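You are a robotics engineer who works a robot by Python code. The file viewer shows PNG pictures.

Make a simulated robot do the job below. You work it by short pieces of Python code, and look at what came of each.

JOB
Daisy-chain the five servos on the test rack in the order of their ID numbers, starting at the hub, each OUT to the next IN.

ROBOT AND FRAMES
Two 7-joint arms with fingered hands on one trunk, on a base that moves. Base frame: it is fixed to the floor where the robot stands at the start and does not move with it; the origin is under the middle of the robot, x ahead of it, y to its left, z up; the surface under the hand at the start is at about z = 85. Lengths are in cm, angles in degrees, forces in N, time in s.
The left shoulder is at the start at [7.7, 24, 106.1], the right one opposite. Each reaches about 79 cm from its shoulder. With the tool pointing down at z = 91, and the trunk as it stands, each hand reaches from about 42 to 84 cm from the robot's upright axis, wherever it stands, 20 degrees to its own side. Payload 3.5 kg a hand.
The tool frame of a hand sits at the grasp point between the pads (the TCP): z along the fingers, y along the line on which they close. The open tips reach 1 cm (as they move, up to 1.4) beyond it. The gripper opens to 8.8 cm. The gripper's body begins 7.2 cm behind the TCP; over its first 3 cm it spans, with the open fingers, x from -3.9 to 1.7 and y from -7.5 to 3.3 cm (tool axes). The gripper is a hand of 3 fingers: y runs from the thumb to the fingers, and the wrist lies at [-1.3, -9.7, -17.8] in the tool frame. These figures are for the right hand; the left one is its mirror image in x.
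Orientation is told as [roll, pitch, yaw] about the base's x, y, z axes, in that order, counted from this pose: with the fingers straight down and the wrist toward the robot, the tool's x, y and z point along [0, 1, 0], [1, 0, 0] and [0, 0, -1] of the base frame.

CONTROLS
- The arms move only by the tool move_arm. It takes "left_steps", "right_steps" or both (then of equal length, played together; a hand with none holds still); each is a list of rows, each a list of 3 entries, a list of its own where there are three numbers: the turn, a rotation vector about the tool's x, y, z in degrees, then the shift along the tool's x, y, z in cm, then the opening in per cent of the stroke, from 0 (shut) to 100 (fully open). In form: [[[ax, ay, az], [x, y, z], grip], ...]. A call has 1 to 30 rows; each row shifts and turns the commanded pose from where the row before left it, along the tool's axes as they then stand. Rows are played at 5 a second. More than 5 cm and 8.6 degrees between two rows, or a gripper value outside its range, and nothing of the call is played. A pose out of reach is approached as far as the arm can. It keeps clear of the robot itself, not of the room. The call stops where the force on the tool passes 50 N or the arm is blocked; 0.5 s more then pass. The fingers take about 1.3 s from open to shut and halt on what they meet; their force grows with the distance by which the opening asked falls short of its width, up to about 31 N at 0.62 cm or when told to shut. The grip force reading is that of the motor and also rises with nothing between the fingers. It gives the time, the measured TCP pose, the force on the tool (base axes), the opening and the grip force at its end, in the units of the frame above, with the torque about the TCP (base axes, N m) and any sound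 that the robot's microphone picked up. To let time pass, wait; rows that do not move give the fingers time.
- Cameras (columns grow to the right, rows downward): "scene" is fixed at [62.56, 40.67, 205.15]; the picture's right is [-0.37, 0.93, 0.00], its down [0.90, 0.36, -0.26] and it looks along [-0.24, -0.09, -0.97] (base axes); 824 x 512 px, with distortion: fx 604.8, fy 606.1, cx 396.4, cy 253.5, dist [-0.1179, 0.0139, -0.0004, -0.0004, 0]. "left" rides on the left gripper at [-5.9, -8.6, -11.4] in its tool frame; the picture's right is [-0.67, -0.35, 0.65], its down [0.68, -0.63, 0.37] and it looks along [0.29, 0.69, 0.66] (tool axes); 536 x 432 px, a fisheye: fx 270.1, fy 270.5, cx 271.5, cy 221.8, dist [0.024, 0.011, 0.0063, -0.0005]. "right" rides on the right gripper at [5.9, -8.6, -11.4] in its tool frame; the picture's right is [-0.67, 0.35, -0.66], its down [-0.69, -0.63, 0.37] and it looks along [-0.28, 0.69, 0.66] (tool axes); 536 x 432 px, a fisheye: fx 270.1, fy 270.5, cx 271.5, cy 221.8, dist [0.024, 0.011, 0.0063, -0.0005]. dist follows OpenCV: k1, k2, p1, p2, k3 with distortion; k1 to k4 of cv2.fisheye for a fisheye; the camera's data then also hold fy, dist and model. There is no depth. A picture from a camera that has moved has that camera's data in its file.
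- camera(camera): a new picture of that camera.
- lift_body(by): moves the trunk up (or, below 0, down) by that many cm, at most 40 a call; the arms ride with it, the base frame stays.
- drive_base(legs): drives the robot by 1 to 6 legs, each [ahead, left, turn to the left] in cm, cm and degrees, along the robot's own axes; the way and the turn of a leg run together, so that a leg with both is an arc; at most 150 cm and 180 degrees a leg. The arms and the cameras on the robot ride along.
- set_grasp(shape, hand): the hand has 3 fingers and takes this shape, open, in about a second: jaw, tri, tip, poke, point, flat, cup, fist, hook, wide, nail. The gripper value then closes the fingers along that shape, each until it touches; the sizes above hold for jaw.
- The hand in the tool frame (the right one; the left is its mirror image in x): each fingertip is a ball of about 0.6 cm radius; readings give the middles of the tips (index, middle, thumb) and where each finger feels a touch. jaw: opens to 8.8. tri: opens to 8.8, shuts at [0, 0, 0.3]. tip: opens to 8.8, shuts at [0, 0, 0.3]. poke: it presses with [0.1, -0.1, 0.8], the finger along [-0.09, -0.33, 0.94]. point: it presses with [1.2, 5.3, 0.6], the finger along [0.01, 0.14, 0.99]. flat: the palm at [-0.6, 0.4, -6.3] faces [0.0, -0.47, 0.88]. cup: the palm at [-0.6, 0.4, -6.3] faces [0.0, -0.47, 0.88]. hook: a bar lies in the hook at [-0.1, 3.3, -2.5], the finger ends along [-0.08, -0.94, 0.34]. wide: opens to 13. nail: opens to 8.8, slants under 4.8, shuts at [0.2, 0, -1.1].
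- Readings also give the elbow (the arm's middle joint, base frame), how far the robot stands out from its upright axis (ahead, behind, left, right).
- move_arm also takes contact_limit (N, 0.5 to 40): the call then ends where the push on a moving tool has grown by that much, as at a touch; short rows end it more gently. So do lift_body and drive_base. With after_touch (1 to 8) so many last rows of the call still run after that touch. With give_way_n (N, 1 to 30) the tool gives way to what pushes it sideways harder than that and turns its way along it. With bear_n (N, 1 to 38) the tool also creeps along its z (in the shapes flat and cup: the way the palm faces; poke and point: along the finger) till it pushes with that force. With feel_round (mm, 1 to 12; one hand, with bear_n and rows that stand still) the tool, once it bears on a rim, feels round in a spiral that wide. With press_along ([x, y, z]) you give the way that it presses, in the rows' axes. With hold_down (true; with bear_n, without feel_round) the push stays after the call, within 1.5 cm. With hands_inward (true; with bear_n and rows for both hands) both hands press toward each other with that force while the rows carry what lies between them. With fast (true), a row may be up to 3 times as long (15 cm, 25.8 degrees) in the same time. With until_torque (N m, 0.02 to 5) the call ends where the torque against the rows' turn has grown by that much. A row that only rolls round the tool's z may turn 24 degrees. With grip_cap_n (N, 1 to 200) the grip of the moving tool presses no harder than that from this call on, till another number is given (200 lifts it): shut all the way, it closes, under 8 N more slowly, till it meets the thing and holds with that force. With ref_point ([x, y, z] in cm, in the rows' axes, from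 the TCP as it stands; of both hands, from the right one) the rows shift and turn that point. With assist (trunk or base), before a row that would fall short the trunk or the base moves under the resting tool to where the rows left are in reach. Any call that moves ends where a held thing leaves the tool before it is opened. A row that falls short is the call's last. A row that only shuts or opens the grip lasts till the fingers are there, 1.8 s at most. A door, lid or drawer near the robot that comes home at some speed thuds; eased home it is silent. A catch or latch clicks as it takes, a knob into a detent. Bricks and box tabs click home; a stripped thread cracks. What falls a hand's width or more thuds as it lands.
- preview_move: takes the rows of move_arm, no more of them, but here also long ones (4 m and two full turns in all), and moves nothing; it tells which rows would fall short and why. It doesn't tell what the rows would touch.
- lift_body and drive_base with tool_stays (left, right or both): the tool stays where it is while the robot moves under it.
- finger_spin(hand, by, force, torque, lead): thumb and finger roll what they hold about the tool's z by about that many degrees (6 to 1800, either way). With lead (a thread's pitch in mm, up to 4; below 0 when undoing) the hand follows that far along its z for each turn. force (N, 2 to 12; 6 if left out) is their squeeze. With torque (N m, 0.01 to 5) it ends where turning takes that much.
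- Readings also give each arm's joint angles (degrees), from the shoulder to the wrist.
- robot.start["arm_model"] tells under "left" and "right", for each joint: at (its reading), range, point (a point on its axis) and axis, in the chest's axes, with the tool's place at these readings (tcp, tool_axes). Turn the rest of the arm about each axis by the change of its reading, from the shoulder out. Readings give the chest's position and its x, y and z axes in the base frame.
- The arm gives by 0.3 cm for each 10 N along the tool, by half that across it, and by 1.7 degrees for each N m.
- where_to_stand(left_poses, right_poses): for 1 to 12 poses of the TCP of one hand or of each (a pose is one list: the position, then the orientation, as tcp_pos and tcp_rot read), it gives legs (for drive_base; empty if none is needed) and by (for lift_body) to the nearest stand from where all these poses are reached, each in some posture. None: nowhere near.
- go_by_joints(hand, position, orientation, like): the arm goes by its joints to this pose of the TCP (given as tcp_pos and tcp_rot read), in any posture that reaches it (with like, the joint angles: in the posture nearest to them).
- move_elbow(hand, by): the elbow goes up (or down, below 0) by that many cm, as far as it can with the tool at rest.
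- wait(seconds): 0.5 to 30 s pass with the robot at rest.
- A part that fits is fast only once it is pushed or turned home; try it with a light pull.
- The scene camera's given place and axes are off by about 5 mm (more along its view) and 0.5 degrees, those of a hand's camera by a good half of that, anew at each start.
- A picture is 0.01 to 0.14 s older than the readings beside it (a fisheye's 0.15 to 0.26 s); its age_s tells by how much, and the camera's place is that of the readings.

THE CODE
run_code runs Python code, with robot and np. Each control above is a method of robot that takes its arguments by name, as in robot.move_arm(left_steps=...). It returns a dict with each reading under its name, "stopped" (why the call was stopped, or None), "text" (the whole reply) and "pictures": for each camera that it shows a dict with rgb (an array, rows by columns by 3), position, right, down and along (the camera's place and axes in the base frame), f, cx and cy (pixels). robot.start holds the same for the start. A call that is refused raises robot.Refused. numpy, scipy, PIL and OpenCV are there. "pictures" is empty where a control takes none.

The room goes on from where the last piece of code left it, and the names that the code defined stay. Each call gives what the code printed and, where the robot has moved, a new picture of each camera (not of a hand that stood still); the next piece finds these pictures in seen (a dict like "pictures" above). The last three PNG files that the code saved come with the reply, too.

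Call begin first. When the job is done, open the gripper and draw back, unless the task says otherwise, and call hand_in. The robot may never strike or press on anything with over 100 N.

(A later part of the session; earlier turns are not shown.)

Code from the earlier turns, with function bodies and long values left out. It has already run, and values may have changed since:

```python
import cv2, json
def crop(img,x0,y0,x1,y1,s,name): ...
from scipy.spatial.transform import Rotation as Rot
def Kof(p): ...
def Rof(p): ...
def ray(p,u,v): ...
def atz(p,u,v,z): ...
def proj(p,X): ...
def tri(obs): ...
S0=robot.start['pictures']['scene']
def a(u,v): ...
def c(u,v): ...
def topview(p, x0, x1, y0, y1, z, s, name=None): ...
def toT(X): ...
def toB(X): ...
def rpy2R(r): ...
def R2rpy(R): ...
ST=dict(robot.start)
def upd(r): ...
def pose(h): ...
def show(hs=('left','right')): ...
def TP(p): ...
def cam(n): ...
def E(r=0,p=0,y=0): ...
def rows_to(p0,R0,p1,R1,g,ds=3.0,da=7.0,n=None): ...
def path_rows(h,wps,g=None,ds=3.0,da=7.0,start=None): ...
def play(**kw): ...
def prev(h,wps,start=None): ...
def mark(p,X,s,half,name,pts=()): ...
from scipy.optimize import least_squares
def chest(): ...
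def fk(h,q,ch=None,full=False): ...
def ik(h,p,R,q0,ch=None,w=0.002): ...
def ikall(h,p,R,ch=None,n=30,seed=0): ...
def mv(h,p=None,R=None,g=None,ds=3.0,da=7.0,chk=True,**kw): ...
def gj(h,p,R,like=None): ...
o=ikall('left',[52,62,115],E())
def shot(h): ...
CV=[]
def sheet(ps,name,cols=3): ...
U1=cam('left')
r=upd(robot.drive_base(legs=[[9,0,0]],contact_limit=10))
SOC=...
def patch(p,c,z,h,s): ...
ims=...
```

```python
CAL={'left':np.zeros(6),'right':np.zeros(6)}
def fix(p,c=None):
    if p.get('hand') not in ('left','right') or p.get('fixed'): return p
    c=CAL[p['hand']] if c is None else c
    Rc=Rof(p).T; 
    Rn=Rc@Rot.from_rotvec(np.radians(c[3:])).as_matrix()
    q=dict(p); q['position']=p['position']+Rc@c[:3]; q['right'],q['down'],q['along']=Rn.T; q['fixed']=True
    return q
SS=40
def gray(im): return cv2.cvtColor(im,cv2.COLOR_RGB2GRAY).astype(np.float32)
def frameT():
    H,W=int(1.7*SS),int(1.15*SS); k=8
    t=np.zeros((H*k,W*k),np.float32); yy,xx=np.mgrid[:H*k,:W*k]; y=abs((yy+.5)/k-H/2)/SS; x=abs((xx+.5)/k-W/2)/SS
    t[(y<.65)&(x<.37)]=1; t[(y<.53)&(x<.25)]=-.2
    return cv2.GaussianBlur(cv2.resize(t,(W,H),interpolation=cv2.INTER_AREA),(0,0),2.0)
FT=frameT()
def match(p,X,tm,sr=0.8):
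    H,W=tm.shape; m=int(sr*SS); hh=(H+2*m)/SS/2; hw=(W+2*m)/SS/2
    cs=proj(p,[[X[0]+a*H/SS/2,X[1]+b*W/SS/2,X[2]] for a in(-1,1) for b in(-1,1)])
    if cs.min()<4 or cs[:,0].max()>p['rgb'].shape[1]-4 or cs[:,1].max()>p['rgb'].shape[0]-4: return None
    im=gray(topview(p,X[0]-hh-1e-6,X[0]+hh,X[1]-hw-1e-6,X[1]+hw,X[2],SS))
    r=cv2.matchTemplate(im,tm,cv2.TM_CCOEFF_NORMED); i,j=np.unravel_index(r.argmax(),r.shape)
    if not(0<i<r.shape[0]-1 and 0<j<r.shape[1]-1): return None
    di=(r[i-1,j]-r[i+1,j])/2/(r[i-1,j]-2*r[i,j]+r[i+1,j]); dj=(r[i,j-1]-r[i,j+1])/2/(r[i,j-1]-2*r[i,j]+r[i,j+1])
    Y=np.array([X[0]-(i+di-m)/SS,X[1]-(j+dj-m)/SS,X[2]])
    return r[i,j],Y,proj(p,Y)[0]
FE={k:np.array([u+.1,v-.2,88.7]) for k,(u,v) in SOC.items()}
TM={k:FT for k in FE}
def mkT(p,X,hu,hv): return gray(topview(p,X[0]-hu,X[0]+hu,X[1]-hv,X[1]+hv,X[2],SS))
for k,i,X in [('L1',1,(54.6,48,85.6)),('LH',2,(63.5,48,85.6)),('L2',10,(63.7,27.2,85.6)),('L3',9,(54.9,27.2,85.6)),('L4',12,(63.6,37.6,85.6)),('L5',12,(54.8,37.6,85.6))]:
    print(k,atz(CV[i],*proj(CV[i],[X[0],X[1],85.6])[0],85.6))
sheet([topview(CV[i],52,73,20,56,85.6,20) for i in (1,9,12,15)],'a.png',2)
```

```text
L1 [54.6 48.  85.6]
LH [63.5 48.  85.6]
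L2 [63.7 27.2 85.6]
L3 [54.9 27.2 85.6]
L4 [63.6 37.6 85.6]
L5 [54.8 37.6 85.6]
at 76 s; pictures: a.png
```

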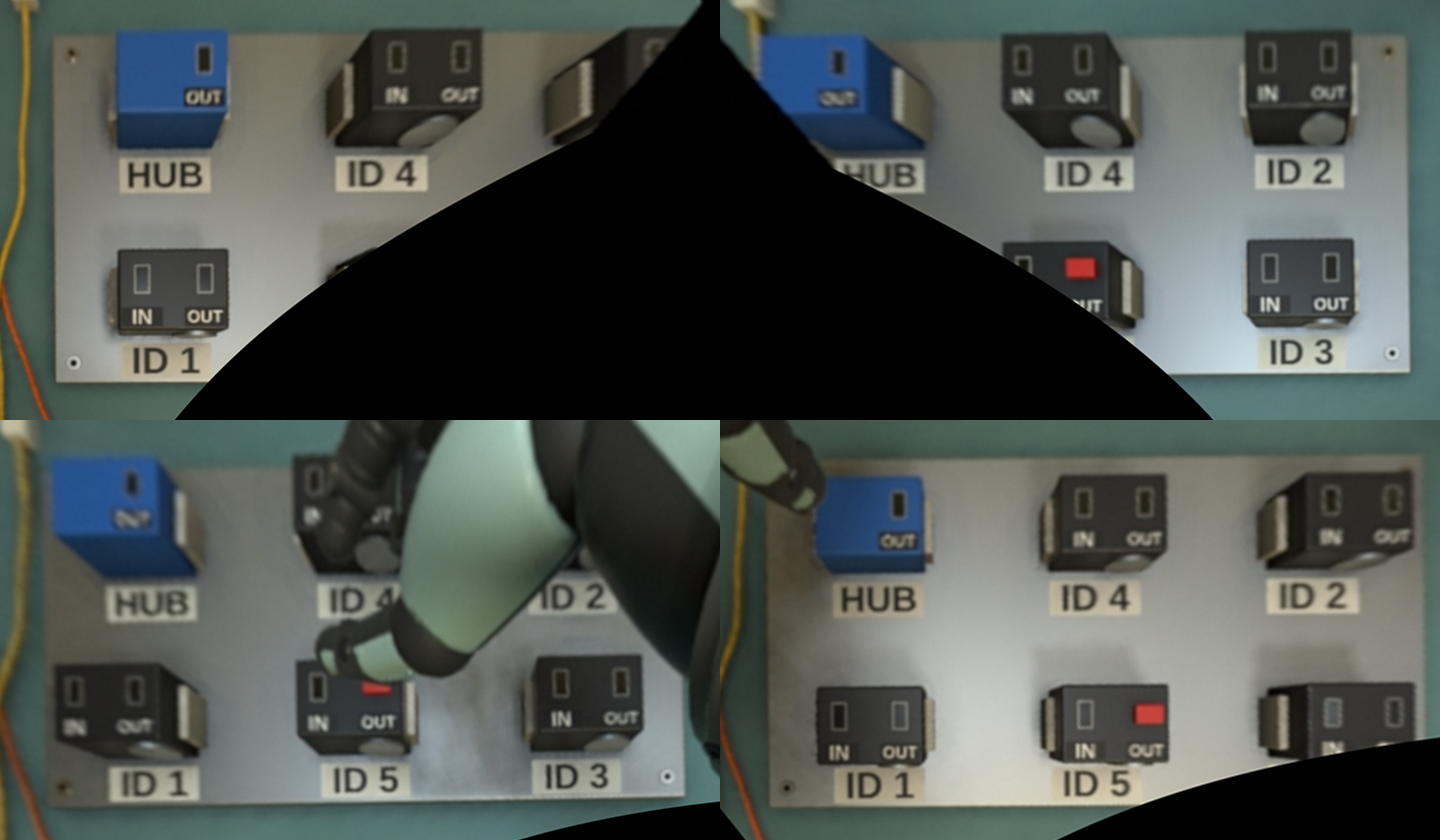

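```python
for k,i,X in [('L1',1,(55.0,47.75,85.6)),('LH',1,(64.25,47.75,85.6)),('L2',9,(64.4,27.0,85.6)),('L3',9,(55.4,26.95,85.6)),('L4',15,(64.1,37.2,85.6)),('L5',12,(54.8,37.6,85.6))]:
    FE[k]=np.array(X); TM[k]=mkT(CV[i],X,0.8,2.0)
def collect(sr,thr):
    obs=[]
    for i,p in enumerate(CV):
        q=fix(p)
        for k,X in FE.items():
            if np.linalg.norm(X-q['position'])>32: continue
            m=match(q,X,TM[k],sr)
            if m and m[0]>(thr if k[0]!='L' else 0.85): obs.append((i,k,m[2]))
    return obs
def pert(p,c,d):
    q=dict(fix(p,c)); t=p['tool'][0]; Rr=Rot.from_rotvec(np.radians(d[3:])).as_matrix()
    q['position']=t+Rr@(q['position']-t)+d[:3]
    for k in('right','down','along'): q[k]=Rr@q[k]
    return q
def BA(obs):
    ks=list(FE); n=len(CV)
    x0=np.r_[CAL['left'],CAL['right'],np.concatenate([FE[k] for k in ks]),np.zeros(6*n)]
    by={}
    for i,k,uv in obs: by.setdefault(i,[]).append((ks.index(k),uv))
    def f(x):
        P=x[12:12+3*len(ks)].reshape(-1,3); D=x[12+3*len(ks):].reshape(-1,6); r=[]
        for i,l in by.items():
            q=pert(CV[i],x[:6] if CV[i]['hand']=='left' else x[6:12],D[i])
            r.append(((proj(q,P[[a for a,_ in l]])-np.array([b for _,b in l]))/0.25).ravel())
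        r.append((D/np.array([.03]*3+[.08]*3)).ravel()); r.append(x[:12]/np.array(([.3]*3+[.4]*3)*2))
        return np.concatenate(r)
    s=least_squares(f,x0,loss='soft_l1',max_nfev=25); x=s.x
    CAL['left'],CAL['right']=x[:6],x[6:12]
    for j,k in enumerate(ks): FE[k]=x[12+3*j:15+3*j]
    print(len(obs),'med px',np.median(abs(s.fun[:2*len(obs)]))*.25,'cal',CAL)
    return x[12+3*len(ks):].reshape(-1,6)
D=BA(collect(0.8,0.62)); D=BA(collect(0.4,0.62))
for k in FE: print(k,FE[k])
print(D)
```

```text
133 med px 0.06009765887021956 cal {'left': array([-0.25,  0.03,  0.48, -0.03, -0.43,  0.1 ]), 'right': array([ 0.02, -0.2 , -0.13,  0.41,  0.43,  0.34])}
126 med px 0.06364147953784993 cal {'left': array([-0.31,  0.05,  0.47, -0.1 , -0.44,  0.1 ]), 'right': array([ 0.04, -0.27, -0.14,  0.4 ,  0.33,  0.36])}
oh [67.79 47.05 88.92]
i1 [58.73 49.59 88.87]
o1 [58.75 46.98 88.85]
i2 [67.94 28.59 88.89]
o2 [67.96 25.98 88.87]
i3 [58.9  28.51 88.86]
o3 [58.92 25.91 88.86]
i4 [67.87 39.11 88.88]
o4 [67.89 36.5  88.88]
i5 [58.81 39.04 88.85]
L1 [55.48 48.3  86.  ]
LH [64.51 48.34 86.03]
L2 [64.63 27.24 86.01]
L3 [55.63 27.2  85.98]
L4 [64.57 37.75 86.01]
L5 [55.34 37.59 85.98]
[[-0.03 -0.13 -0.14  0.02  0.14 -0.03]
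 [ 0.01  0.    0.06 -0.03  0.    0.01]
 [-0.05  0.03 -0.01  0.01  0.01 -0.02]
 [-0.    0.    0.    0.   -0.   -0.  ]
 [ 0.    0.    0.    0.    0.   -0.  ]
 [-0.01  0.24  0.18 -0.01  0.05  0.36]
 [ 0.08 -0.18  0.07 -0.02 -0.01  0.  ]
 [ 0.11 -0.02 -0.08  0.02 -0.04  0.04]
 [-0.08 -0.01 -0.02 -0.03  0.14  0.01]
 [-0.06 -0.01  0.04  0.06 -0.    0.  ]
 [-0.02  0.1  -0.01  0.02  0.01 -0.08]
 [ 0.11 -0.3   0.01 -0.15 -0.04  0.14]
 [ 0.25 -0.    0.01 -0.02 -0.09 -0.  ]
 [-0.    0.2   0.01  0.06  0.01 -0.01]
 [ 0.04 -0.11 -0.04  0.04 -0.17 -0.05]
 [ 0.   -0.03 -0.04  0.07 -0.   -0.05]
 [ 0.01  0.15  0.01 -0.44 -0.01 -0.02]
 [-0.15  0.28 -0.01  0.04  0.03 -0.02]]
at 76 s; pictures: none, as the robot has not moved
```

```python
def shot(h,w=0.6):
    if w: upd(robot.wait(seconds=w))
    p=cam(h); p['tool']=pose(h) if h!='scene' else None; p['hand']=h; p['tips']=ST.get(h+'_fingertips'); return p
CV0=CV; CV=[]
for p,R in [([63,56,93],E()),([71,55,93],E()),([66,47,95],E(-45,0,0)),([58,47,95],E(-45,0,0)),([58,36,95],E(-45,0,0)),([66,36,95],E(-20,0,0)),([66,44,96],E(20,10,-20)),([68,40,96],E(-20,0,20)),([66,48,97],E(0,10,-20))]:
    mv('left',p,R); CV.append(shot('left'))
mv('left',[58,62,103],E())
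for p,R in [([62,21,94],E()),([70,24,94],E()),([66,33,95],E(35,0,0)),([58,36,95],E(45,0,0)),([66,42,95],E(20,0,0)),([64,36,96],E(-15,10,25)),([64,40,96],E(-30,0,0))]:
    mv('right',p,R); CV.append(shot('right'))
mv('right',[52,20,106],E(20,0,0))
D=BA(collect(0.6,0.62)); D=BA(collect(0.4,0.62))
for k in FE: print(k,FE[k])
print(D)
```

```text
146 med px 0.031894775291021915 cal {'left': array([-0.01,  0.18,  0.49, -0.3 , -0.16, -0.14]), 'right': array([-0.22,  0.02, -0.17,  0.32,  0.41,  0.06])}
145 med px 0.031931883947365236 cal {'left': array([-0.01,  0.18,  0.49, -0.3 , -0.16, -0.14]), 'right': array([-0.22,  0.02, -0.17,  0.33,  0.41,  0.05])}
oh [67.45 46.96 88.61]
i1 [58.4  49.45 88.62]
o1 [58.43 46.85 88.63]
i2 [67.64 28.56 88.7 ]
o2 [67.66 25.96 88.72]
i3 [58.63 28.45 88.71]
o3 [58.66 25.85 88.71]
i4 [67.53 39.06 88.66]
o4 [67.56 36.46 88.67]
i5 [58.51 38.96 88.68]
L1 [55.15 48.15 85.77]
LH [64.16 48.21 85.77]
L2 [64.34 27.18 85.85]
L3 [55.36 27.12 85.85]
L4 [64.24 37.66 85.81]
L5 [55.04 37.49 85.82]
[[ 0.06  0.04  0.03 -0.01 -0.03  0.  ]
 [ 0.   -0.01  0.   -0.   -0.    0.  ]
 [-0.04 -0.01 -0.01  0.    0.03  0.01]
 [ 0.02 -0.04 -0.01 -0.02  0.01  0.03]
 [ 0.03 -0.03  0.04 -0.02 -0.01 -0.02]
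 [-0.04  0.11  0.07  0.04  0.02 -0.05]
 [-0.    0.06  0.02  0.03 -0.   -0.04]
 [-0.03 -0.02 -0.   -0.03  0.03  0.02]
 [ 0.01 -0.02 -0.05 -0.01 -0.03  0.01]
 [-0.03 -0.01 -0.    0.    0.01  0.  ]
 [ 0.02  0.09 -0.01  0.02 -0.02 -0.06]
 [ 0.05 -0.06 -0.   -0.05 -0.02  0.04]
 [-0.05 -0.07 -0.01 -0.02  0.02 -0.  ]
 [-0.    0.09 -0.04  0.08  0.    0.  ]
 [ 0.    0.02  0.   -0.   -0.    0.02]
 [-0.    0.01  0.01 -0.01 -0.03  0.02]]
at 114 s; pictures: scene, left
```

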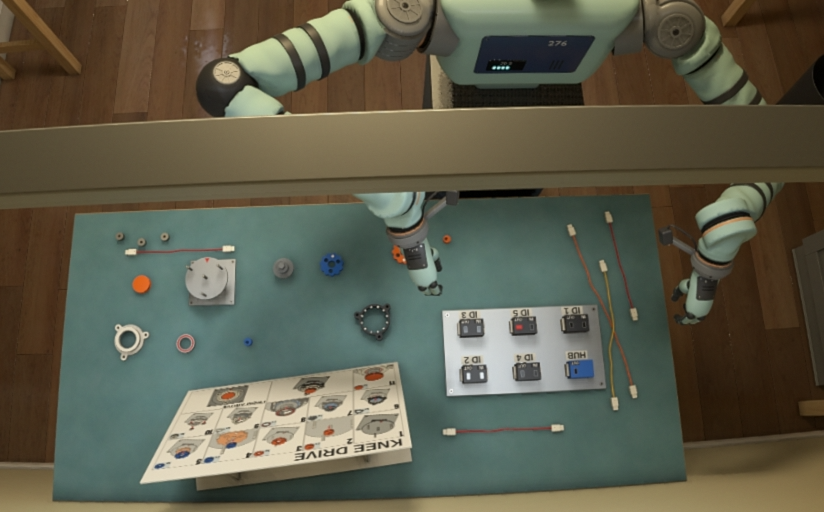

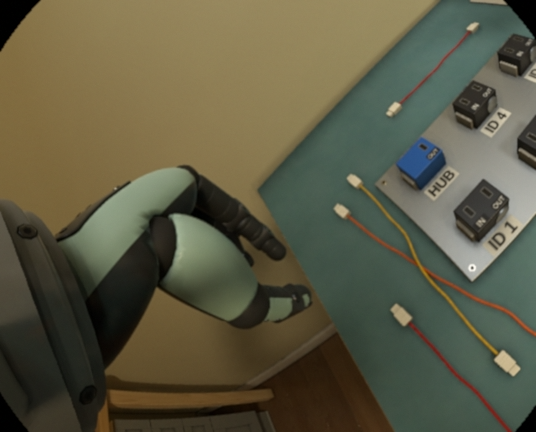

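```python
PV=[]
for p,R in [([51,61,88],E()),([46,62,88.5],E(-45,0,0)),([54,53,92],E(20,-20,0)),([50,58,89],E(0,0,40)),([48,60,89],E(0,0,-50))]:
    q,_=pose('left'); mv('left',[q[0],q[1],max(q[2],94)]); mv('left',[p[0],p[1],94],R); mv('left',p,R); PV.append(shot('left'))
mv('left',[52,62,100],E())
def zoom(p,X,half,s):
    u,v=proj(p,X)[0]; x0=int(u-half);y0=int(v-half)
    M=np.array([[s,0,-x0*s+(s-1)/2],[0,s,-y0*s+(s-1)/2]],float)
    return cv2.warpAffine(p['rgb'],M,(2*half*s,2*half*s),flags=cv2.INTER_CUBIC),M
ims=[zoom(fix(p),[45.8,55.9,85.6],40,6)[0] for p in PV]
p=fix(PV[0]); t,R=p['tool']; im,M=zoom(p,t,40,6)
for k in (0,2):
    X=t+R@np.array(p['tips'][k]); w=M@np.append(proj(p,X)[0],1); cv2.circle(im,(int(w[0]),int(w[1])),int(0.6/np.linalg.norm(X-p['position'])*270*6),(255,0,255),1)
sheet(ims+[im],'a.png')
```

```text
at 139 s; pictures: scene, left, a.png
```

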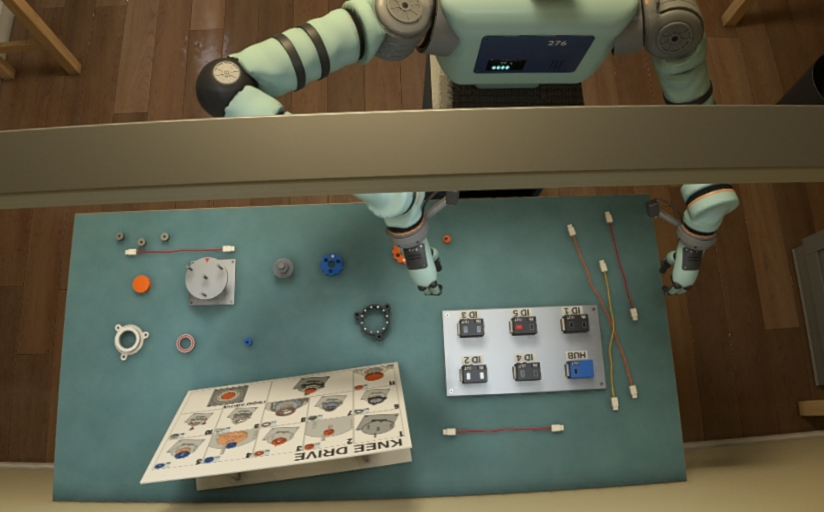

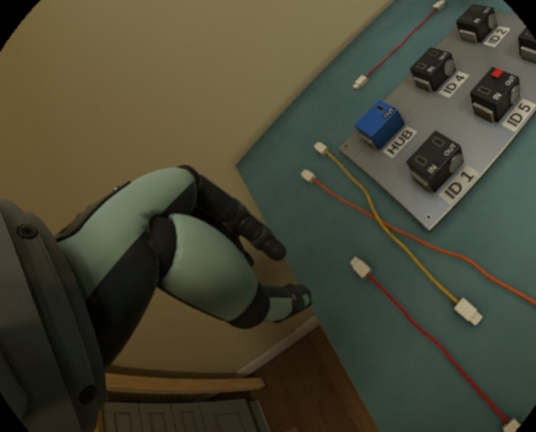

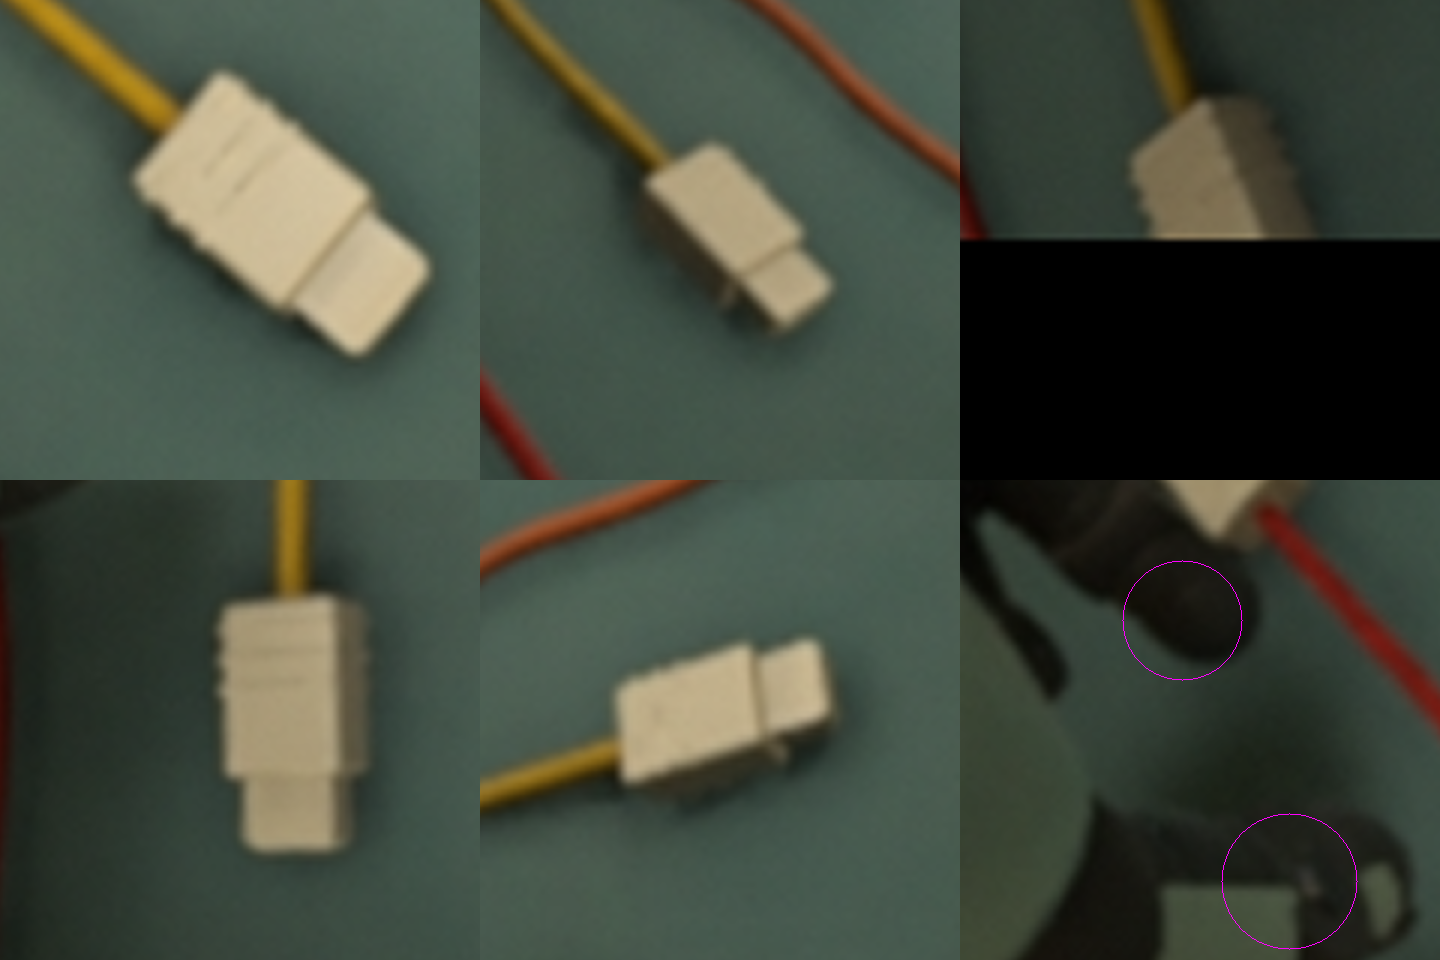

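```python
Ms=[zoom(fix(p),[45.8,55.9,85.6],40,6)[1] for p in PV]
def un(M,U,V): return ((U-M[0,2])/M[0,0],(V-M[1,2])/M[1,1])
cl={'B-':[(222,70),(715,143),(335,597),(615,688)],'B+':[(133,180),(645,182),(222,605),(623,785)],'F-':[(372,195),(803,236),(337,775),(752,644)],'F+':[(285,312),(735,277),(225,776),(760,738)],'N-':[(432,268),(834,285),(333,851),(820,640)],'N+':[(357,357),(778,328),(245,851),(830,718)]}
for k,l in cl.items():
    print(k,*tri([(fix(PV[i]),*un(Ms[i],U%480,Vv%480)) for i,(U,Vv) in zip((0,1,3,4),l)]))
p=fix(PV[3])
for U,Vv in [(364,605),(367,772),(352,845)]:
    print([atz(p,*un(Ms[3],U,Vv-480),z) for z in (85.1,85.3,85.5)])
```

```text
B- [47.15 55.16 85.62] [array([-1.3, -0.9]), array([0.1, 0.7]), array([-0.6, -0.7]), array([ 1.1, -0.9])]
B+ [46.94 56.35 85.63] [array([-1.7, -0.5]), array([-0. ,  0.7]), array([-0.2, -0.4]), array([ 1. , -1.3])]
F- [45.48 54.89 85.59] [array([-1.1, -0.5]), array([0.4, 0.8]), array([-0.4, -0.7]), array([ 0.5, -0.8])]
F+ [45.27 56.04 85.63] [array([-2.3, -1. ]), array([0.5, 0.8]), array([-0.3, -0.4]), array([ 1., -1.])]
N- [44.74 54.89 85.46] [array([-1.1, -0.8]), array([0.3, 1.3]), array([-0.6, -0.7]), array([ 0.1, -1.2])]
N+ [44.58 55.81 85.41] [array([-1.4, -0. ]), array([0.3, 0.6]), array([-0.2, -0.9]), array([ 0.7, -1.1])]
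[array([47.07, 55.05, 85.1 ]), array([47.07, 54.96, 85.3 ]), array([47.06, 54.86, 85.5 ])]
[array([45.46, 54.78, 85.1 ]), array([45.49, 54.69, 85.3 ]), array([45.51, 54.6 , 85.5 ])]
[array([44.74, 54.82, 85.1 ]), array([44.77, 54.73, 85.3 ]), array([44.8 , 54.64, 85.5 ])]
at 139 s; pictures: none, as the robot has not moved
```

```python
mv('left',[56,42,103],E(-45,0,0),g=15)
mv('right',[54,33,104],E(30,0,0),g=15)
a1=shot('right'); a2=shot('left',0)
print(ST['left_fingertips'],ST['left_opening'],ST['right_fingertips'],ST['right_opening'])
def tipsW(h):
    t,R=pose(h); return np.array([t+R@np.array(x) for x in ST[h+'_fingertips']])
def ztips(p,h,half=60,s=5):
    p=fix(p); im,M=zoom(p,pose(h)[0],half,s)
    for X in tipsW(h):
        w=M@np.append(proj(p,X)[0],1); cv2.circle(im,(int(w[0]),int(w[1])),int(0.6/np.linalg.norm(X-p['position'])*270*s),(255,0,255),1)
    return cv2.convertScaleAbs(im,alpha=1.8)
sheet([ztips(a1,'left'),ztips(a1,'right'),ztips(a2,'left'),ztips(a2,'right')],'a.png',2)
```

```text
[[0.07, 1.21, 0.3], [0.68, -0.27, -3.97], [-0.01, -1.28, 0.23]] 1.42 [[0.03, 1.17, 0.28], [-0.73, -0.31, -3.97], [-0.01, -1.35, 0.21]] 1.37
at 144 s; pictures: scene, right, left, a.png
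```

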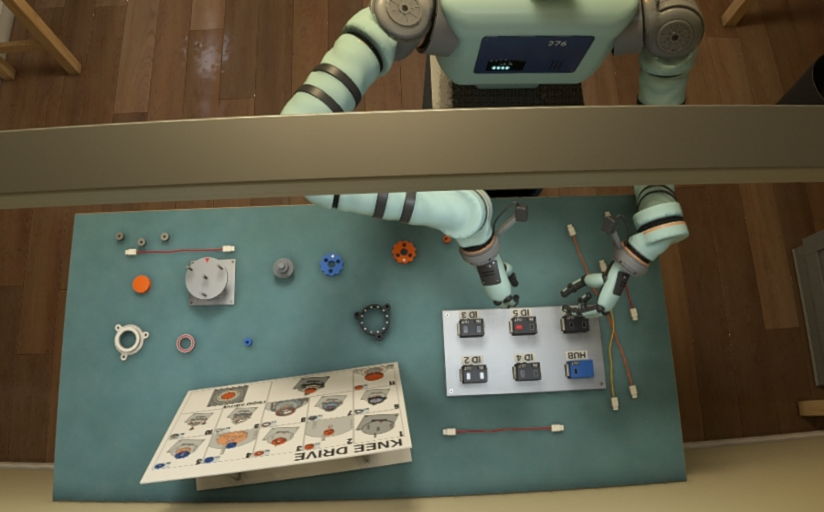

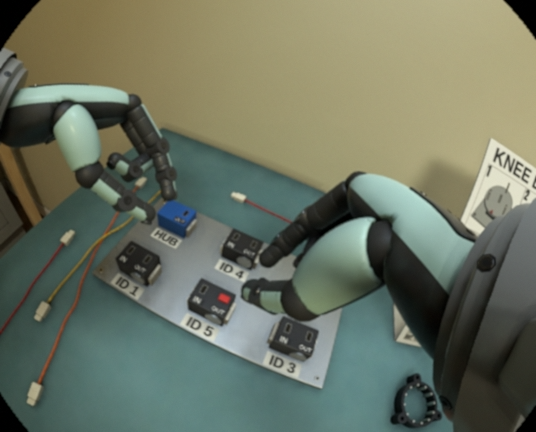

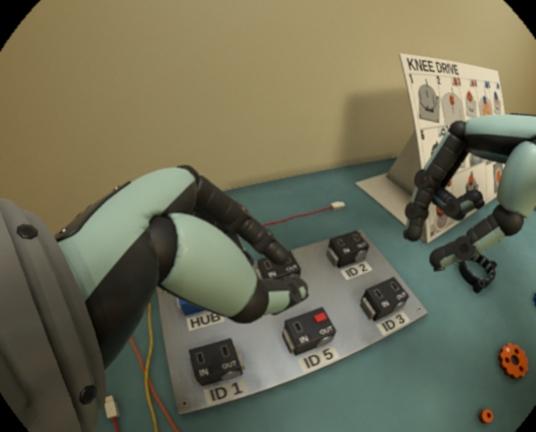

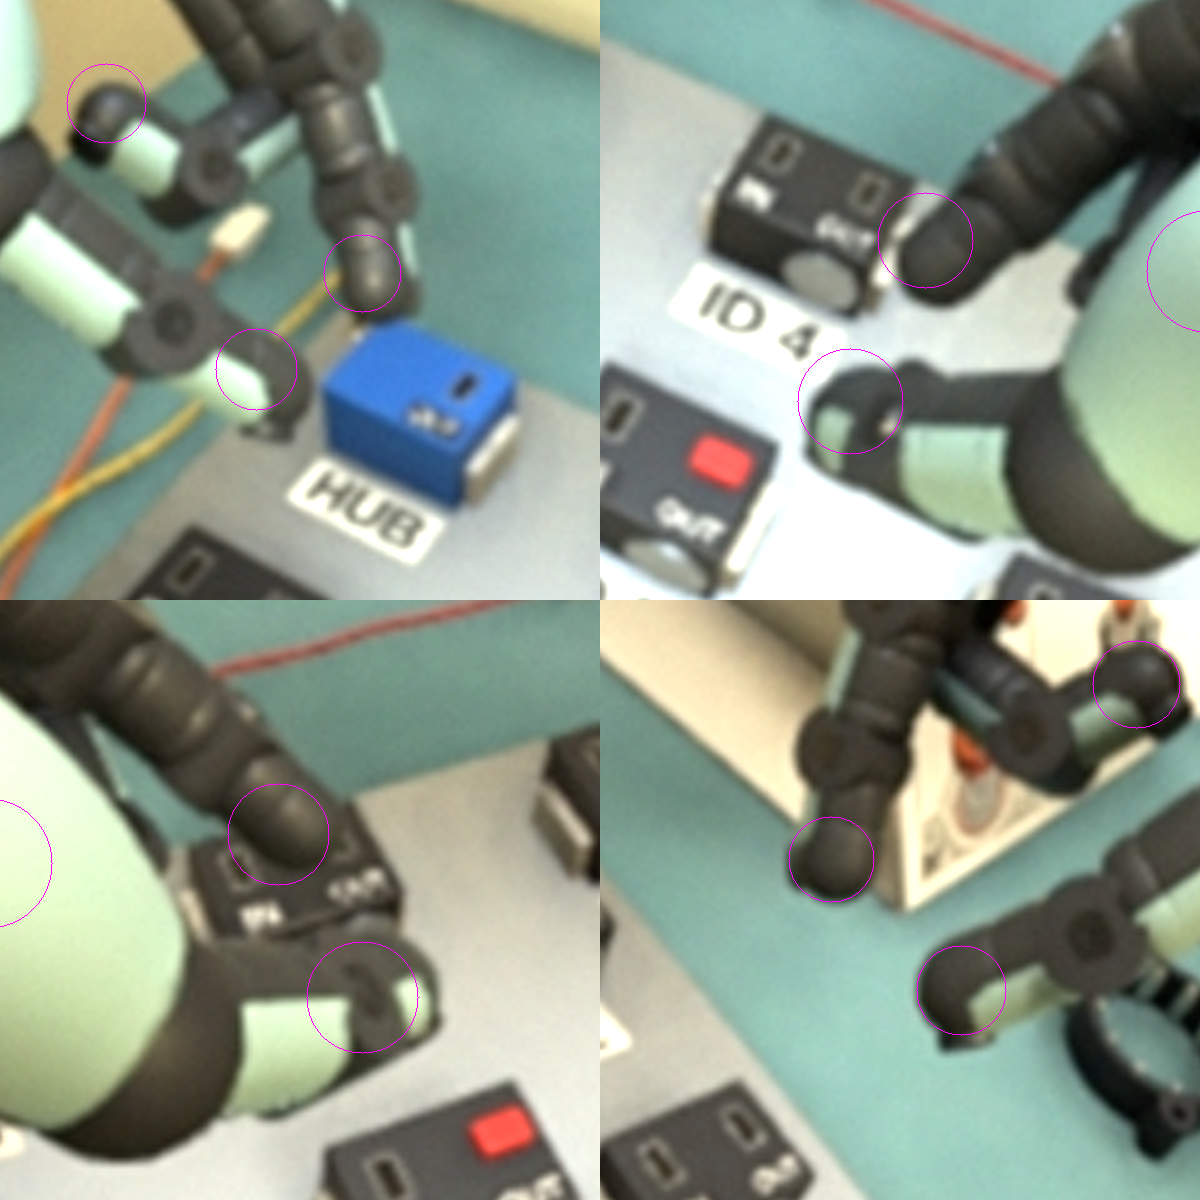

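```python
def look(h,X,R,d=14,dirc=(0.5,-0.3,0.8)):
    # TCP pose so that camera sees X at distance d in camera direction dirc
    s=1 if h=='left' else -1
    cp=np.array([-5.9*s,-8.6,-11.4]); Rc=np.array([[-.67,-.35*s,.655*s],[.685*s,-.63,.37],[.285*s,.69,.66]]).T
    dc=np.array([dirc[0]*s,dirc[1],dirc[2]]); dc/=np.linalg.norm(dc)
    return np.array(X,float)-R@(cp+Rc@dc*d)
mv('right',[50,18,108],E(20,0,0))
for R in [E(0,0,-60),E(0,0,55),E(35,0,0),E(0,-30,0),E(0,30,0),E(-45,0,30)]:
    p=look('left',[62,43,88],R,19); print(p)
    try:
        mv('left',p+[0,0,2],R); mv('left',p,R); CV.append(shot('left'))
    except RuntimeError as e: print(e)
mv('left',[55,64,106],E())
for R in [E(0,0,60),E(0,0,-55),E(-35,0,0),E(0,-30,0),E(0,30,0),E(45,0,-30)]:
    p=look('right',[62,36,88],R,19); print(p)
    try:
        mv('right',p+[0,0,2],R); mv('right',p,R); CV.append(shot('right'))
    except RuntimeError as e: print(e)
mv('right',[50,18,108],E(20,0,0))
D=BA(collect(0.6,0.62)); D=BA(collect(0.4,0.62))
for k in FE: print(k,FE[k])
print(D); show()
```

```text
[71.17 50.91 90.89]
[50.96 47.97 90.89]
[59.74 51.09 97.19]
[58.6  54.9  89.37]
[61.48 54.9  91.63]
[54.81 50.92 81.63]
STOP stopped in row 10 (left hand): the force on the tool passed its limit at 56 N (the readings are from after the stop); the commanded pose is now the measured one
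clock: 169.3
left_tcp_pos: [30.67, 69.57, 86.32]
left_tcp_rot: [-42.7, -0.4, 51.1]
left_force: [0.1, 0.0, 4.8]
left_moment: [0.0, 0.0, 0.0]
left_opening: 1.19
left_gripper_force: 22.0
left_shape: tip
left_fingertips: [[-0.17, 0.53, 0.09], [0.7, -0.35, -4.43], [-0.22, -0.22, -0.11]]
left_joint angles: [57.6, 60.9, -85.5, 115.6, 14.7, -60.6, 167.2]
left_elbow: [-4.45, 87.88, 111.66]
right_tcp_pos: [
short left [55.96 51.47 86.32] vs [54.81 50.92 83.63] ang 3.4 J [57.6, 60.9, -85.5, 115.6, 14.7, -60.6, 167.2]
STOP stopped in row 2 (left hand): the held thing left the tool; the commanded pose is now the measured one
clock: 170.1
left_tcp_pos: [30.31, 69.69, 86.8]
left_tcp_rot: [-41.8, -0.5, 50.6]
left_force: [-0.6, 0.8, 1.9]
left_moment: [-0.06, 0.0, 0.0]
left_opening: 1.24
left_gripper_force: 0.1
left_shape: tip
left_fingertips: [[0.0, 1.2, 0.29], [0.7, -0.32, -3.95], [-0.04, -1.18, 0.15]]
left_touch: [-, -, [0.37, -1.32, 0.89]]
left_joint angles: [58.3, 61.7, -85.8, 116.2, 16.0, -60.4, 165.8]
left_elbow: [-
Traceback (most recent call last):
  File "code25", line 14, in <module>
    mv('left',[55,64,106],E())
    ~~^^^^^^^^^^^^^^^^^^^^^^^^
  File "code8", line 12, in mv
    print(r['text'][:400]); raise RuntimeError(f'short {h} {q} vs {p} ang {ea:.1f} J {ST[h+"_joint angles"]}')
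                            ^^^^^^^^^^^^^^^^^^^^^^^^^^^^^^^^^^^^^^^^^^^^^^^^^^^^^^^^^^^^^^^^^^^^^^^^^^^^^^^^^^
RuntimeError: short left [55.68 51.73 86.8 ] vs [ 55.  64. 106.] ang 49.3 J [58.3, 61.7, -85.8, 116.2, 16.0, -60.4, 165.8]
at 170 s; hardest force stop 56 N; pictures: scene, right, left
```

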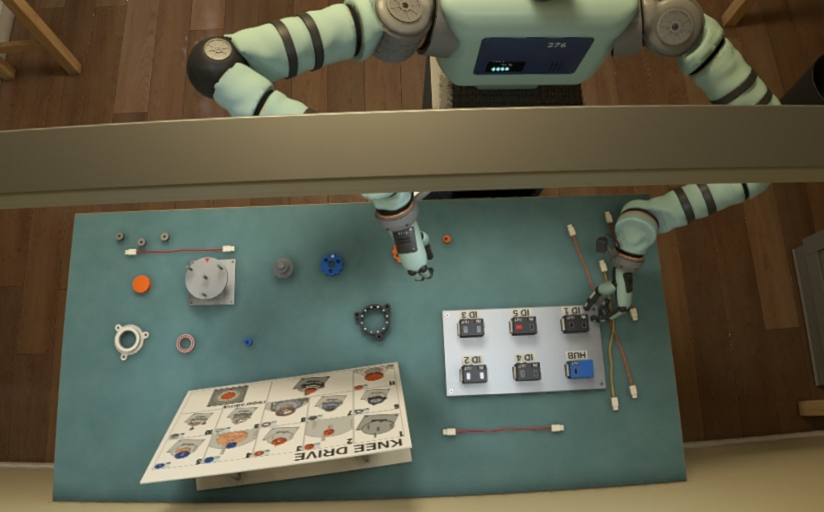

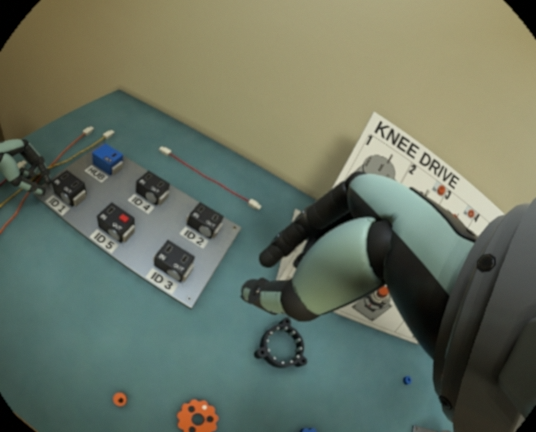

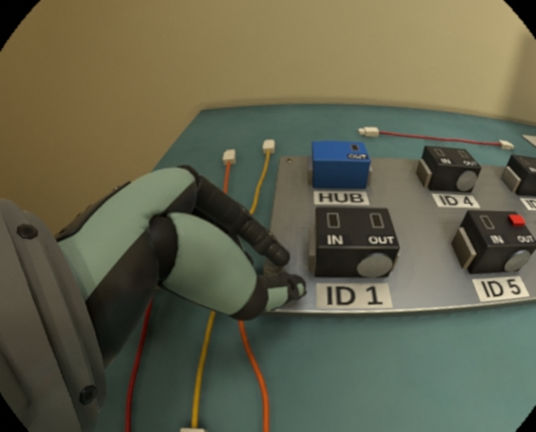

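```python
mv('left',pose('left')[0]+[0,0,9],ds=1.5)
_mv=mv
def mv(h,p=None,R=None,g=None,ds=3.0,da=7.0,low=False,**kw):
    if p is not None and not low and 'contact_limit' not in kw:
        onrack=52<p[0]<73 and 20<p[1]<56
        if p[2]<(92.5 if onrack else 87): raise RuntimeError(f'guard: too low {p}')
    return _mv(h,p,R,g,ds,da,**kw)
mv('left',[63,56,96],E()); c1=shot('left')
mv('left',[55,64,106],E())
s1=cam('scene')
d=cv2.absdiff(s1['rgb'],S0['rgb']); crop(np.clip(d.astype(int)*3,0,255).astype(np.uint8),420,190,680,450,3,'a.png')
for k in FE:
    m=match(fix(c1),FE[k],TM[k],0.6)
    if m: print(k,round(m[0],2),m[1]-FE[k])
```

```text
oh 0.68 [-0.04 -0.03  0.  ]
i1 0.56 [-0.06 -0.01  0.  ]
o1 0.63 [-0.05 -0.02  0.  ]
i2 0.78 [-0.04 -0.09  0.  ]
i4 0.88 [-0.04 -0.06  0.  ]
o4 0.87 [-0.04 -0.06  0.  ]
L1 0.98 [-0.09 -0.02  0.  ]
LH 0.97 [-0.05 -0.02  0.  ]
L4 0.97 [-0.06 -0.05  0.  ]
at 177 s; pictures: scene, left, a.png
```

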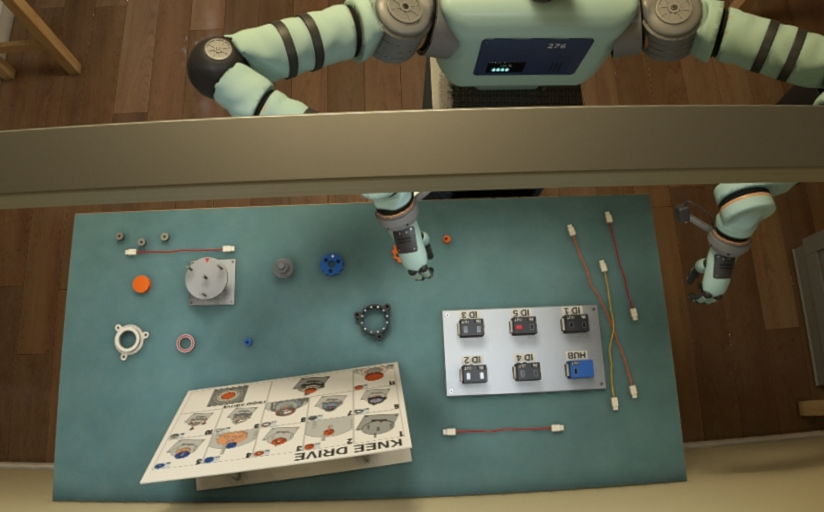

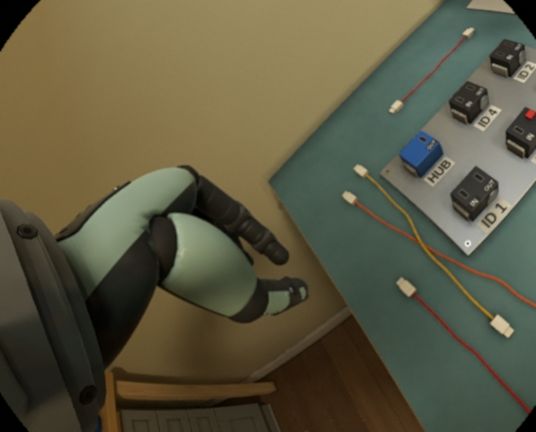

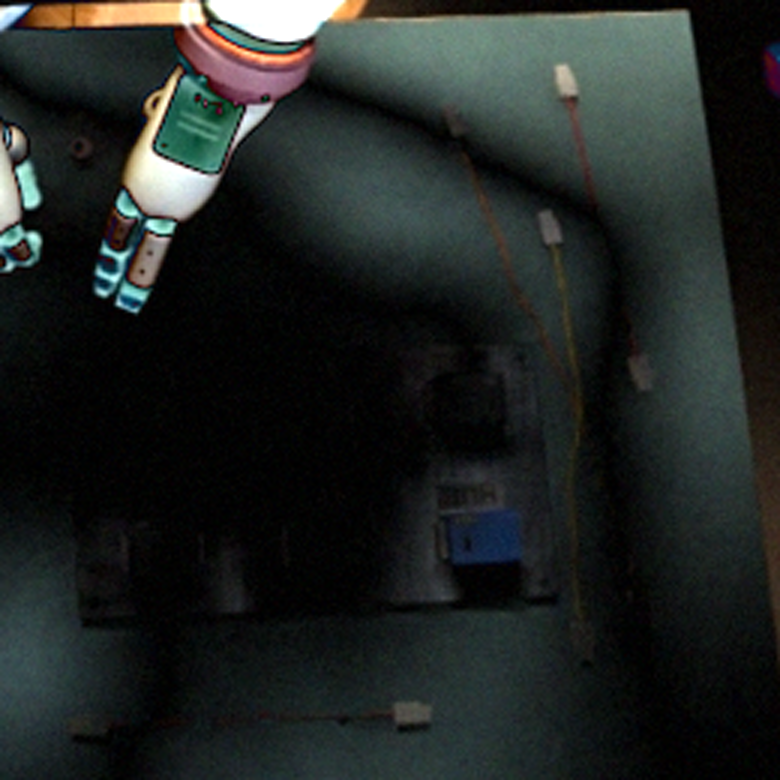

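```python
for R in [E(0,0,55),E(0,0,-50),E(-35,0,0),E(0,-30,0),E(0,25,0),E(40,0,-25)]:
    p=look('right',[62,38,88],R,19); p[2]=max(p[2],94); print(p)
    mv('right',p+[0,0,2],R); mv('right',p,R); CV.append(shot('right'))
mv('right',[50,18,108],E(20,0,0))
D=BA(collect(0.6,0.62)); D=BA(collect(0.4,0.62))
for k in FE: print(k,FE[k])
print(D); show()
for k,l in cl.items():
    print(k,*tri([(fix(PV[i]),*un(Ms[i],U%480,Vv%480)) for i,(U,Vv) in zip((0,1,3,4),l)]))
```

```text
[70.45 29.32 94.  ]
[51.43 32.09 94.  ]
clock: 183.2
left_tcp_pos: [24.82, 80.72, 105.98]
left_tcp_rot: [-0.4, -0.1, 23.6]
left_force: [-0.2, -0.7, -0.5]
left_moment: [0.0, 0.02, -0.01]
left_opening: 1.45
left_gripper_force: 0.0
left_shape: tip
left_fingertips: [[0.0, 1.2, 0.29], [0.7, -0.32, -3.95], [-0.05, -1.27, 0.14]]
left_joint angles: [91.5, 87.1, -83.0, 122.3, 86.7, -70.5, 84.9]
left_elbow: [-11.03, 89.44, 128.38]
right_tcp_pos: 
Traceback (most recent call last):
  File "code27", line 4, in <module>
    mv('right',p+[0,0,2],R); mv('right',p,R); CV.append(shot('right'))
    ~~^^^^^^^^^^^^^^^^^^^^^
  File "code26", line 8, in mv
    return _mv(h,p,R,g,ds,da,**kw)
  File "code8", line 12, in mv
    print(r['text'][:400]); raise RuntimeError(f'short {h} {q} vs {p} ang {ea:.1f} J {ST[h+"_joint angles"]}')
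                            ^^^^^^^^^^^^^^^^^^^^^^^^^^^^^^^^^^^^^^^^^^^^^^^^^^^^^^^^^^^^^^^^^^^^^^^^^^^^^^^^^^
RuntimeError: short right [66.12 29.87 94.24] vs [51.43 32.09 96.  ] ang 81.8 J [120.5, 26.2, -147.0, 81.7, -151.6, -2.3, -55.7]
at 183 s; pictures: scene, right
```

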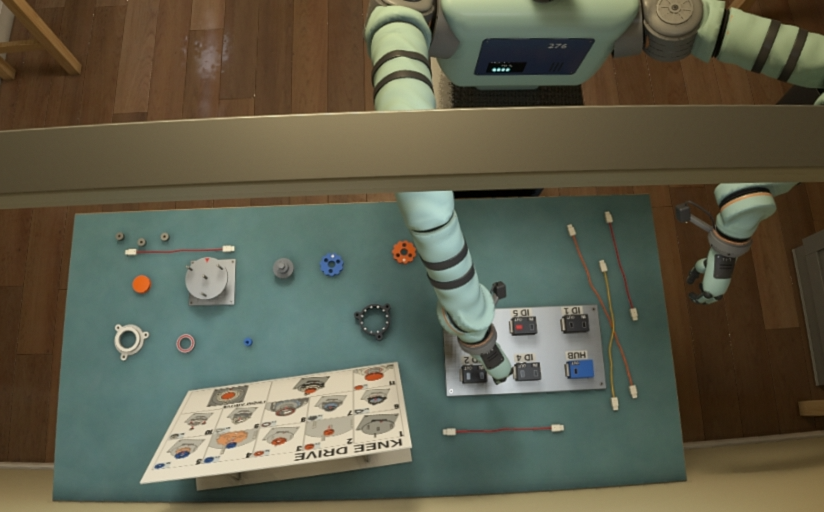

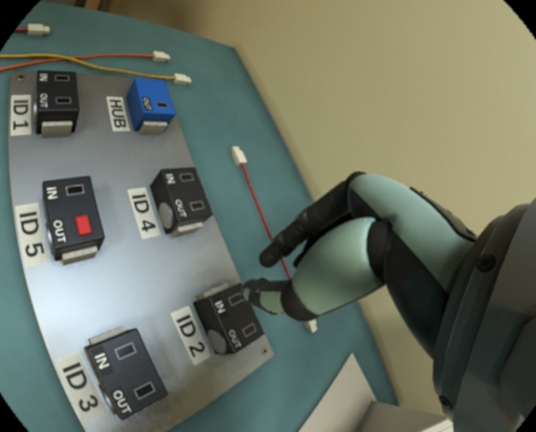

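```python
def okrows(h,rows):
    r=robot.preview_move(**{h+'_steps':rows[:30]}); return r['text'].startswith('every row'),r['text'].split('\n')[0]
def mv(h,p=None,R=None,g=None,ds=3.0,da=7.0,low=False,pv=True,**kw):
    if p is not None and not low and 'contact_limit' not in kw:
        onrack=52<p[0]<73 and 20<p[1]<56
        if p[2]<(92.5 if onrack else 87): raise RuntimeError(f'guard: too low {p}')
    if pv:
        ok,t=okrows(h,path_rows(h,[(p,R)],None,ds,da))
        if not ok: raise RuntimeError('preview: '+t)
    return _mv(h,p,R,g,ds,da,**kw)
mv('right',[58,24,112])
o=ikall('right',[52,22,116],E())
for x in o[:8]: print(round(x[0]),x[1].round(),x[2].round())
gj('right',[52,22,116],E(),like=[85,65,-60,110,95,-95,85]); show()
```

```text
Traceback (most recent call last):
  File "code28", line 12, in <module>
    mv('right',[58,24,112])
    ~~^^^^^^^^^^^^^^^^^^^^^
  File "code28", line 10, in mv
    if not ok: raise RuntimeError('preview: '+t)
               ^^^^^^^^^^^^^^^^^^^^^^^^^^^^^^^^^
RuntimeError: preview: right hand would fall short: row 3, 5, 6, 7 (row 3: joint 3, 5 at its end (1 is at the shoulder); short by 3.0 cm and 2.0 degrees; another posture of the arm reaches the last pose; with assist the robot looks for a place from which the rows are in reach)
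at 183 s; pictures: scene
```

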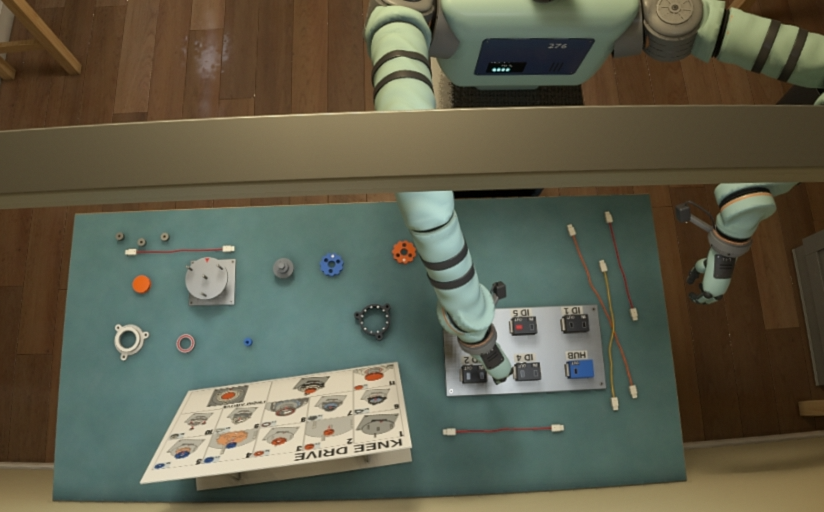

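```python
p,R=pose('right'); print(p,R2rpy(R),ST['right_joint angles'])
for q,Q in [(p+[0,0,12],R),(p+[0,0,12],E(0,0,50)),(p+[-5,0,15],E(0,0,55)),(p+[-5,0,15],E(0,-20,40)),(p+[-5,0,15],E(-20,0,40))]:
    print(okrows('right',path_rows('right',[(q,Q)])))
```

```text
[66.12 29.87 94.24] [ 0.2 -0.7 31.8] [120.5, 26.2, -147.0, 81.7, -151.6, -2.3, -55.7]
(False, 'right hand would fall short: row 3 (row 3: joint 3, 5 at its end (1 is at the shoulder); short by 3.1 cm and 2.0 degrees; another posture of the arm reaches the last pose; with assist the robot looks for a place from which the rows are in reach)')
(True, 'every row is in reach')
(True, 'every row is in reach')
(True, 'every row is in reach')
(False, 'right hand would fall short: row 1, 2, 3, 4 (row 1: joint 3, 5 at its end (1 is at the shoulder); short by 1.0 cm and 2.0 degrees; another posture of the arm reaches the last pose; with assist the robot looks for a place from which the rows are in reach)')
at 183 s; pictures: scene
```

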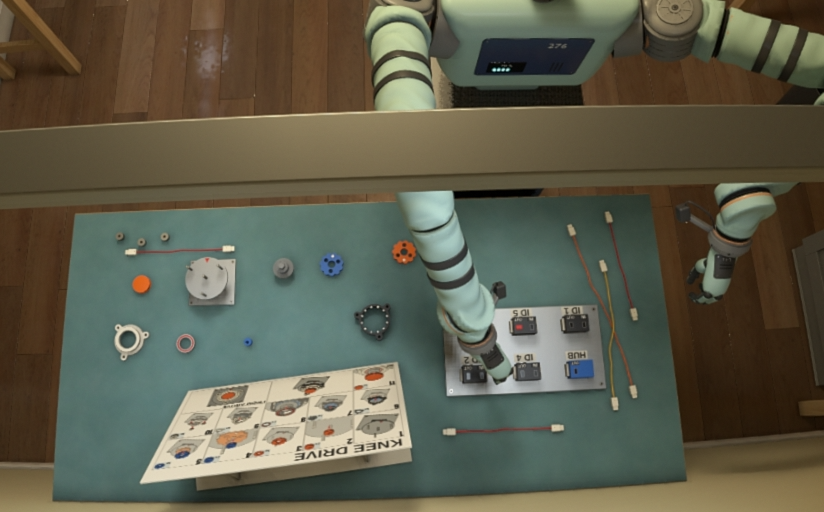

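```python
mv('right',p+[-5,0,15],E(0,0,55)); print(ST['right_joint angles'])
mv('right',[50,28,122],E(0,0,55)); print(ST['right_joint angles'])
o=ikall('right',[50,24,122],E(0,0,20))
for x in o[:8]: print(round(x[0]),x[1].round(),x[2].round())
gj('right',[50,24,122],E(0,0,20),like=[95,70,-60,115,105,-95,75]); show()
```

```text
[138.8, 38.3, -146.8, 89.9, -157.4, -28.5, -53.9]
Traceback (most recent call last):
  File "code30", line 3, in <module>
    mv('right',[50,28,122],E(0,0,55)); print(ST['right_joint angles'])
    ~~^^^^^^^^^^^^^^^^^^^^^^^^^^^^^^^
  File "code28", line 10, in mv
    if not ok: raise RuntimeError('preview: '+t)
               ^^^^^^^^^^^^^^^^^^^^^^^^^^^^^^^^^
RuntimeError: preview: right hand would fall short: row 3, 4, 5, 6 (row 3: joint 3, 5 at its end (1 is at the shoulder); short by 2.8 cm and 0.0 degrees; another posture of the arm reaches the last pose; with assist the robot looks for a place from which the rows are in reach)
at 185 s; pictures: scene, right
```

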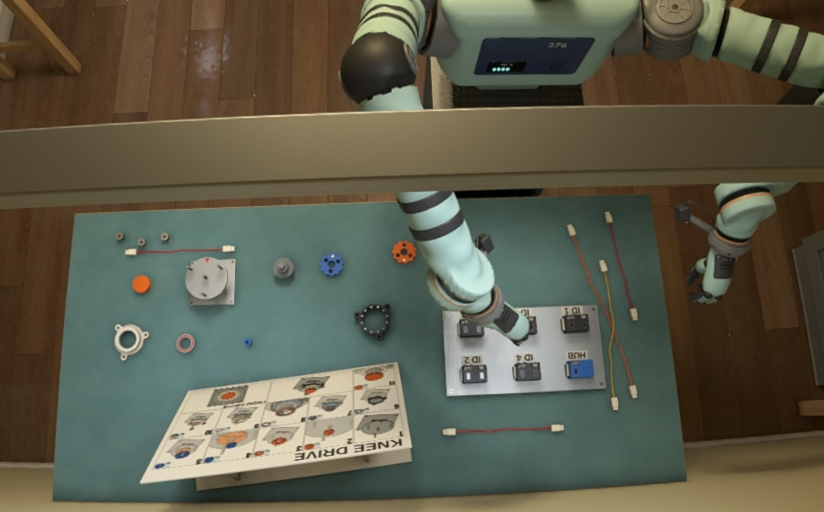

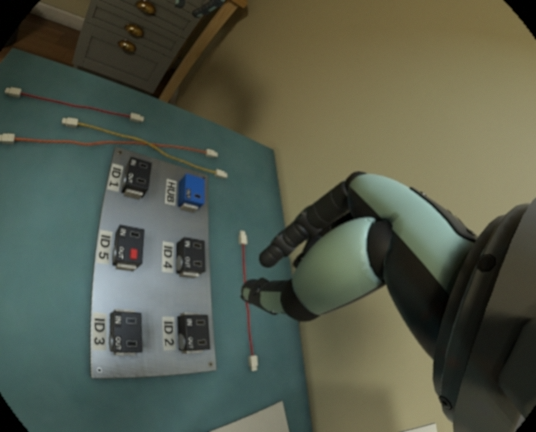

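```python
def simj(h,q1):
    q0=np.array(ST[h+'_joint angles'])
    for t in np.linspace(0,1,9):
        p,R,pts=fk(h,q0+(q1-q0)*t,full=True); print(p.round(),pts[3].round(),pts[6].round())
q1,e=ik('right',np.array([50,26,118.]),E(0,0,20),[95,70,-60,115,105,-95,75]); print(q1,e); simj('right',q1)
```

```text
[ 99.55  67.25 -61.37 121.7  110.98 -95.01  88.93] 0.00038727866258649117
[ 61.  29. 110.] [ 34.  11. 142.] [ 58.  24. 123.]
[ 55.  40. 115.] [ 35.   9. 141.] [ 56.  28. 123.]
[ 54.  45. 125.] [ 36.   7. 139.] [ 54.  30. 125.]
[ 57.  43. 135.] [ 36.   5. 137.] [ 53.  31. 127.]
[ 63.  37. 138.] [ 36.   3. 136.] [ 53.  30. 130.]
[ 67.  30. 135.] [ 36.   0. 134.] [ 52.  28. 131.]
[ 66.  26. 128.] [ 36.  -2. 133.] [ 51.  26. 131.]
[ 60.  25. 121.] [ 35.  -4. 132.] [ 48.  24. 131.]
[ 50.  26. 118.] [ 34.  -6. 130.] [ 44.  23. 131.]
at 185 s; pictures: none, as the robot has not moved
```

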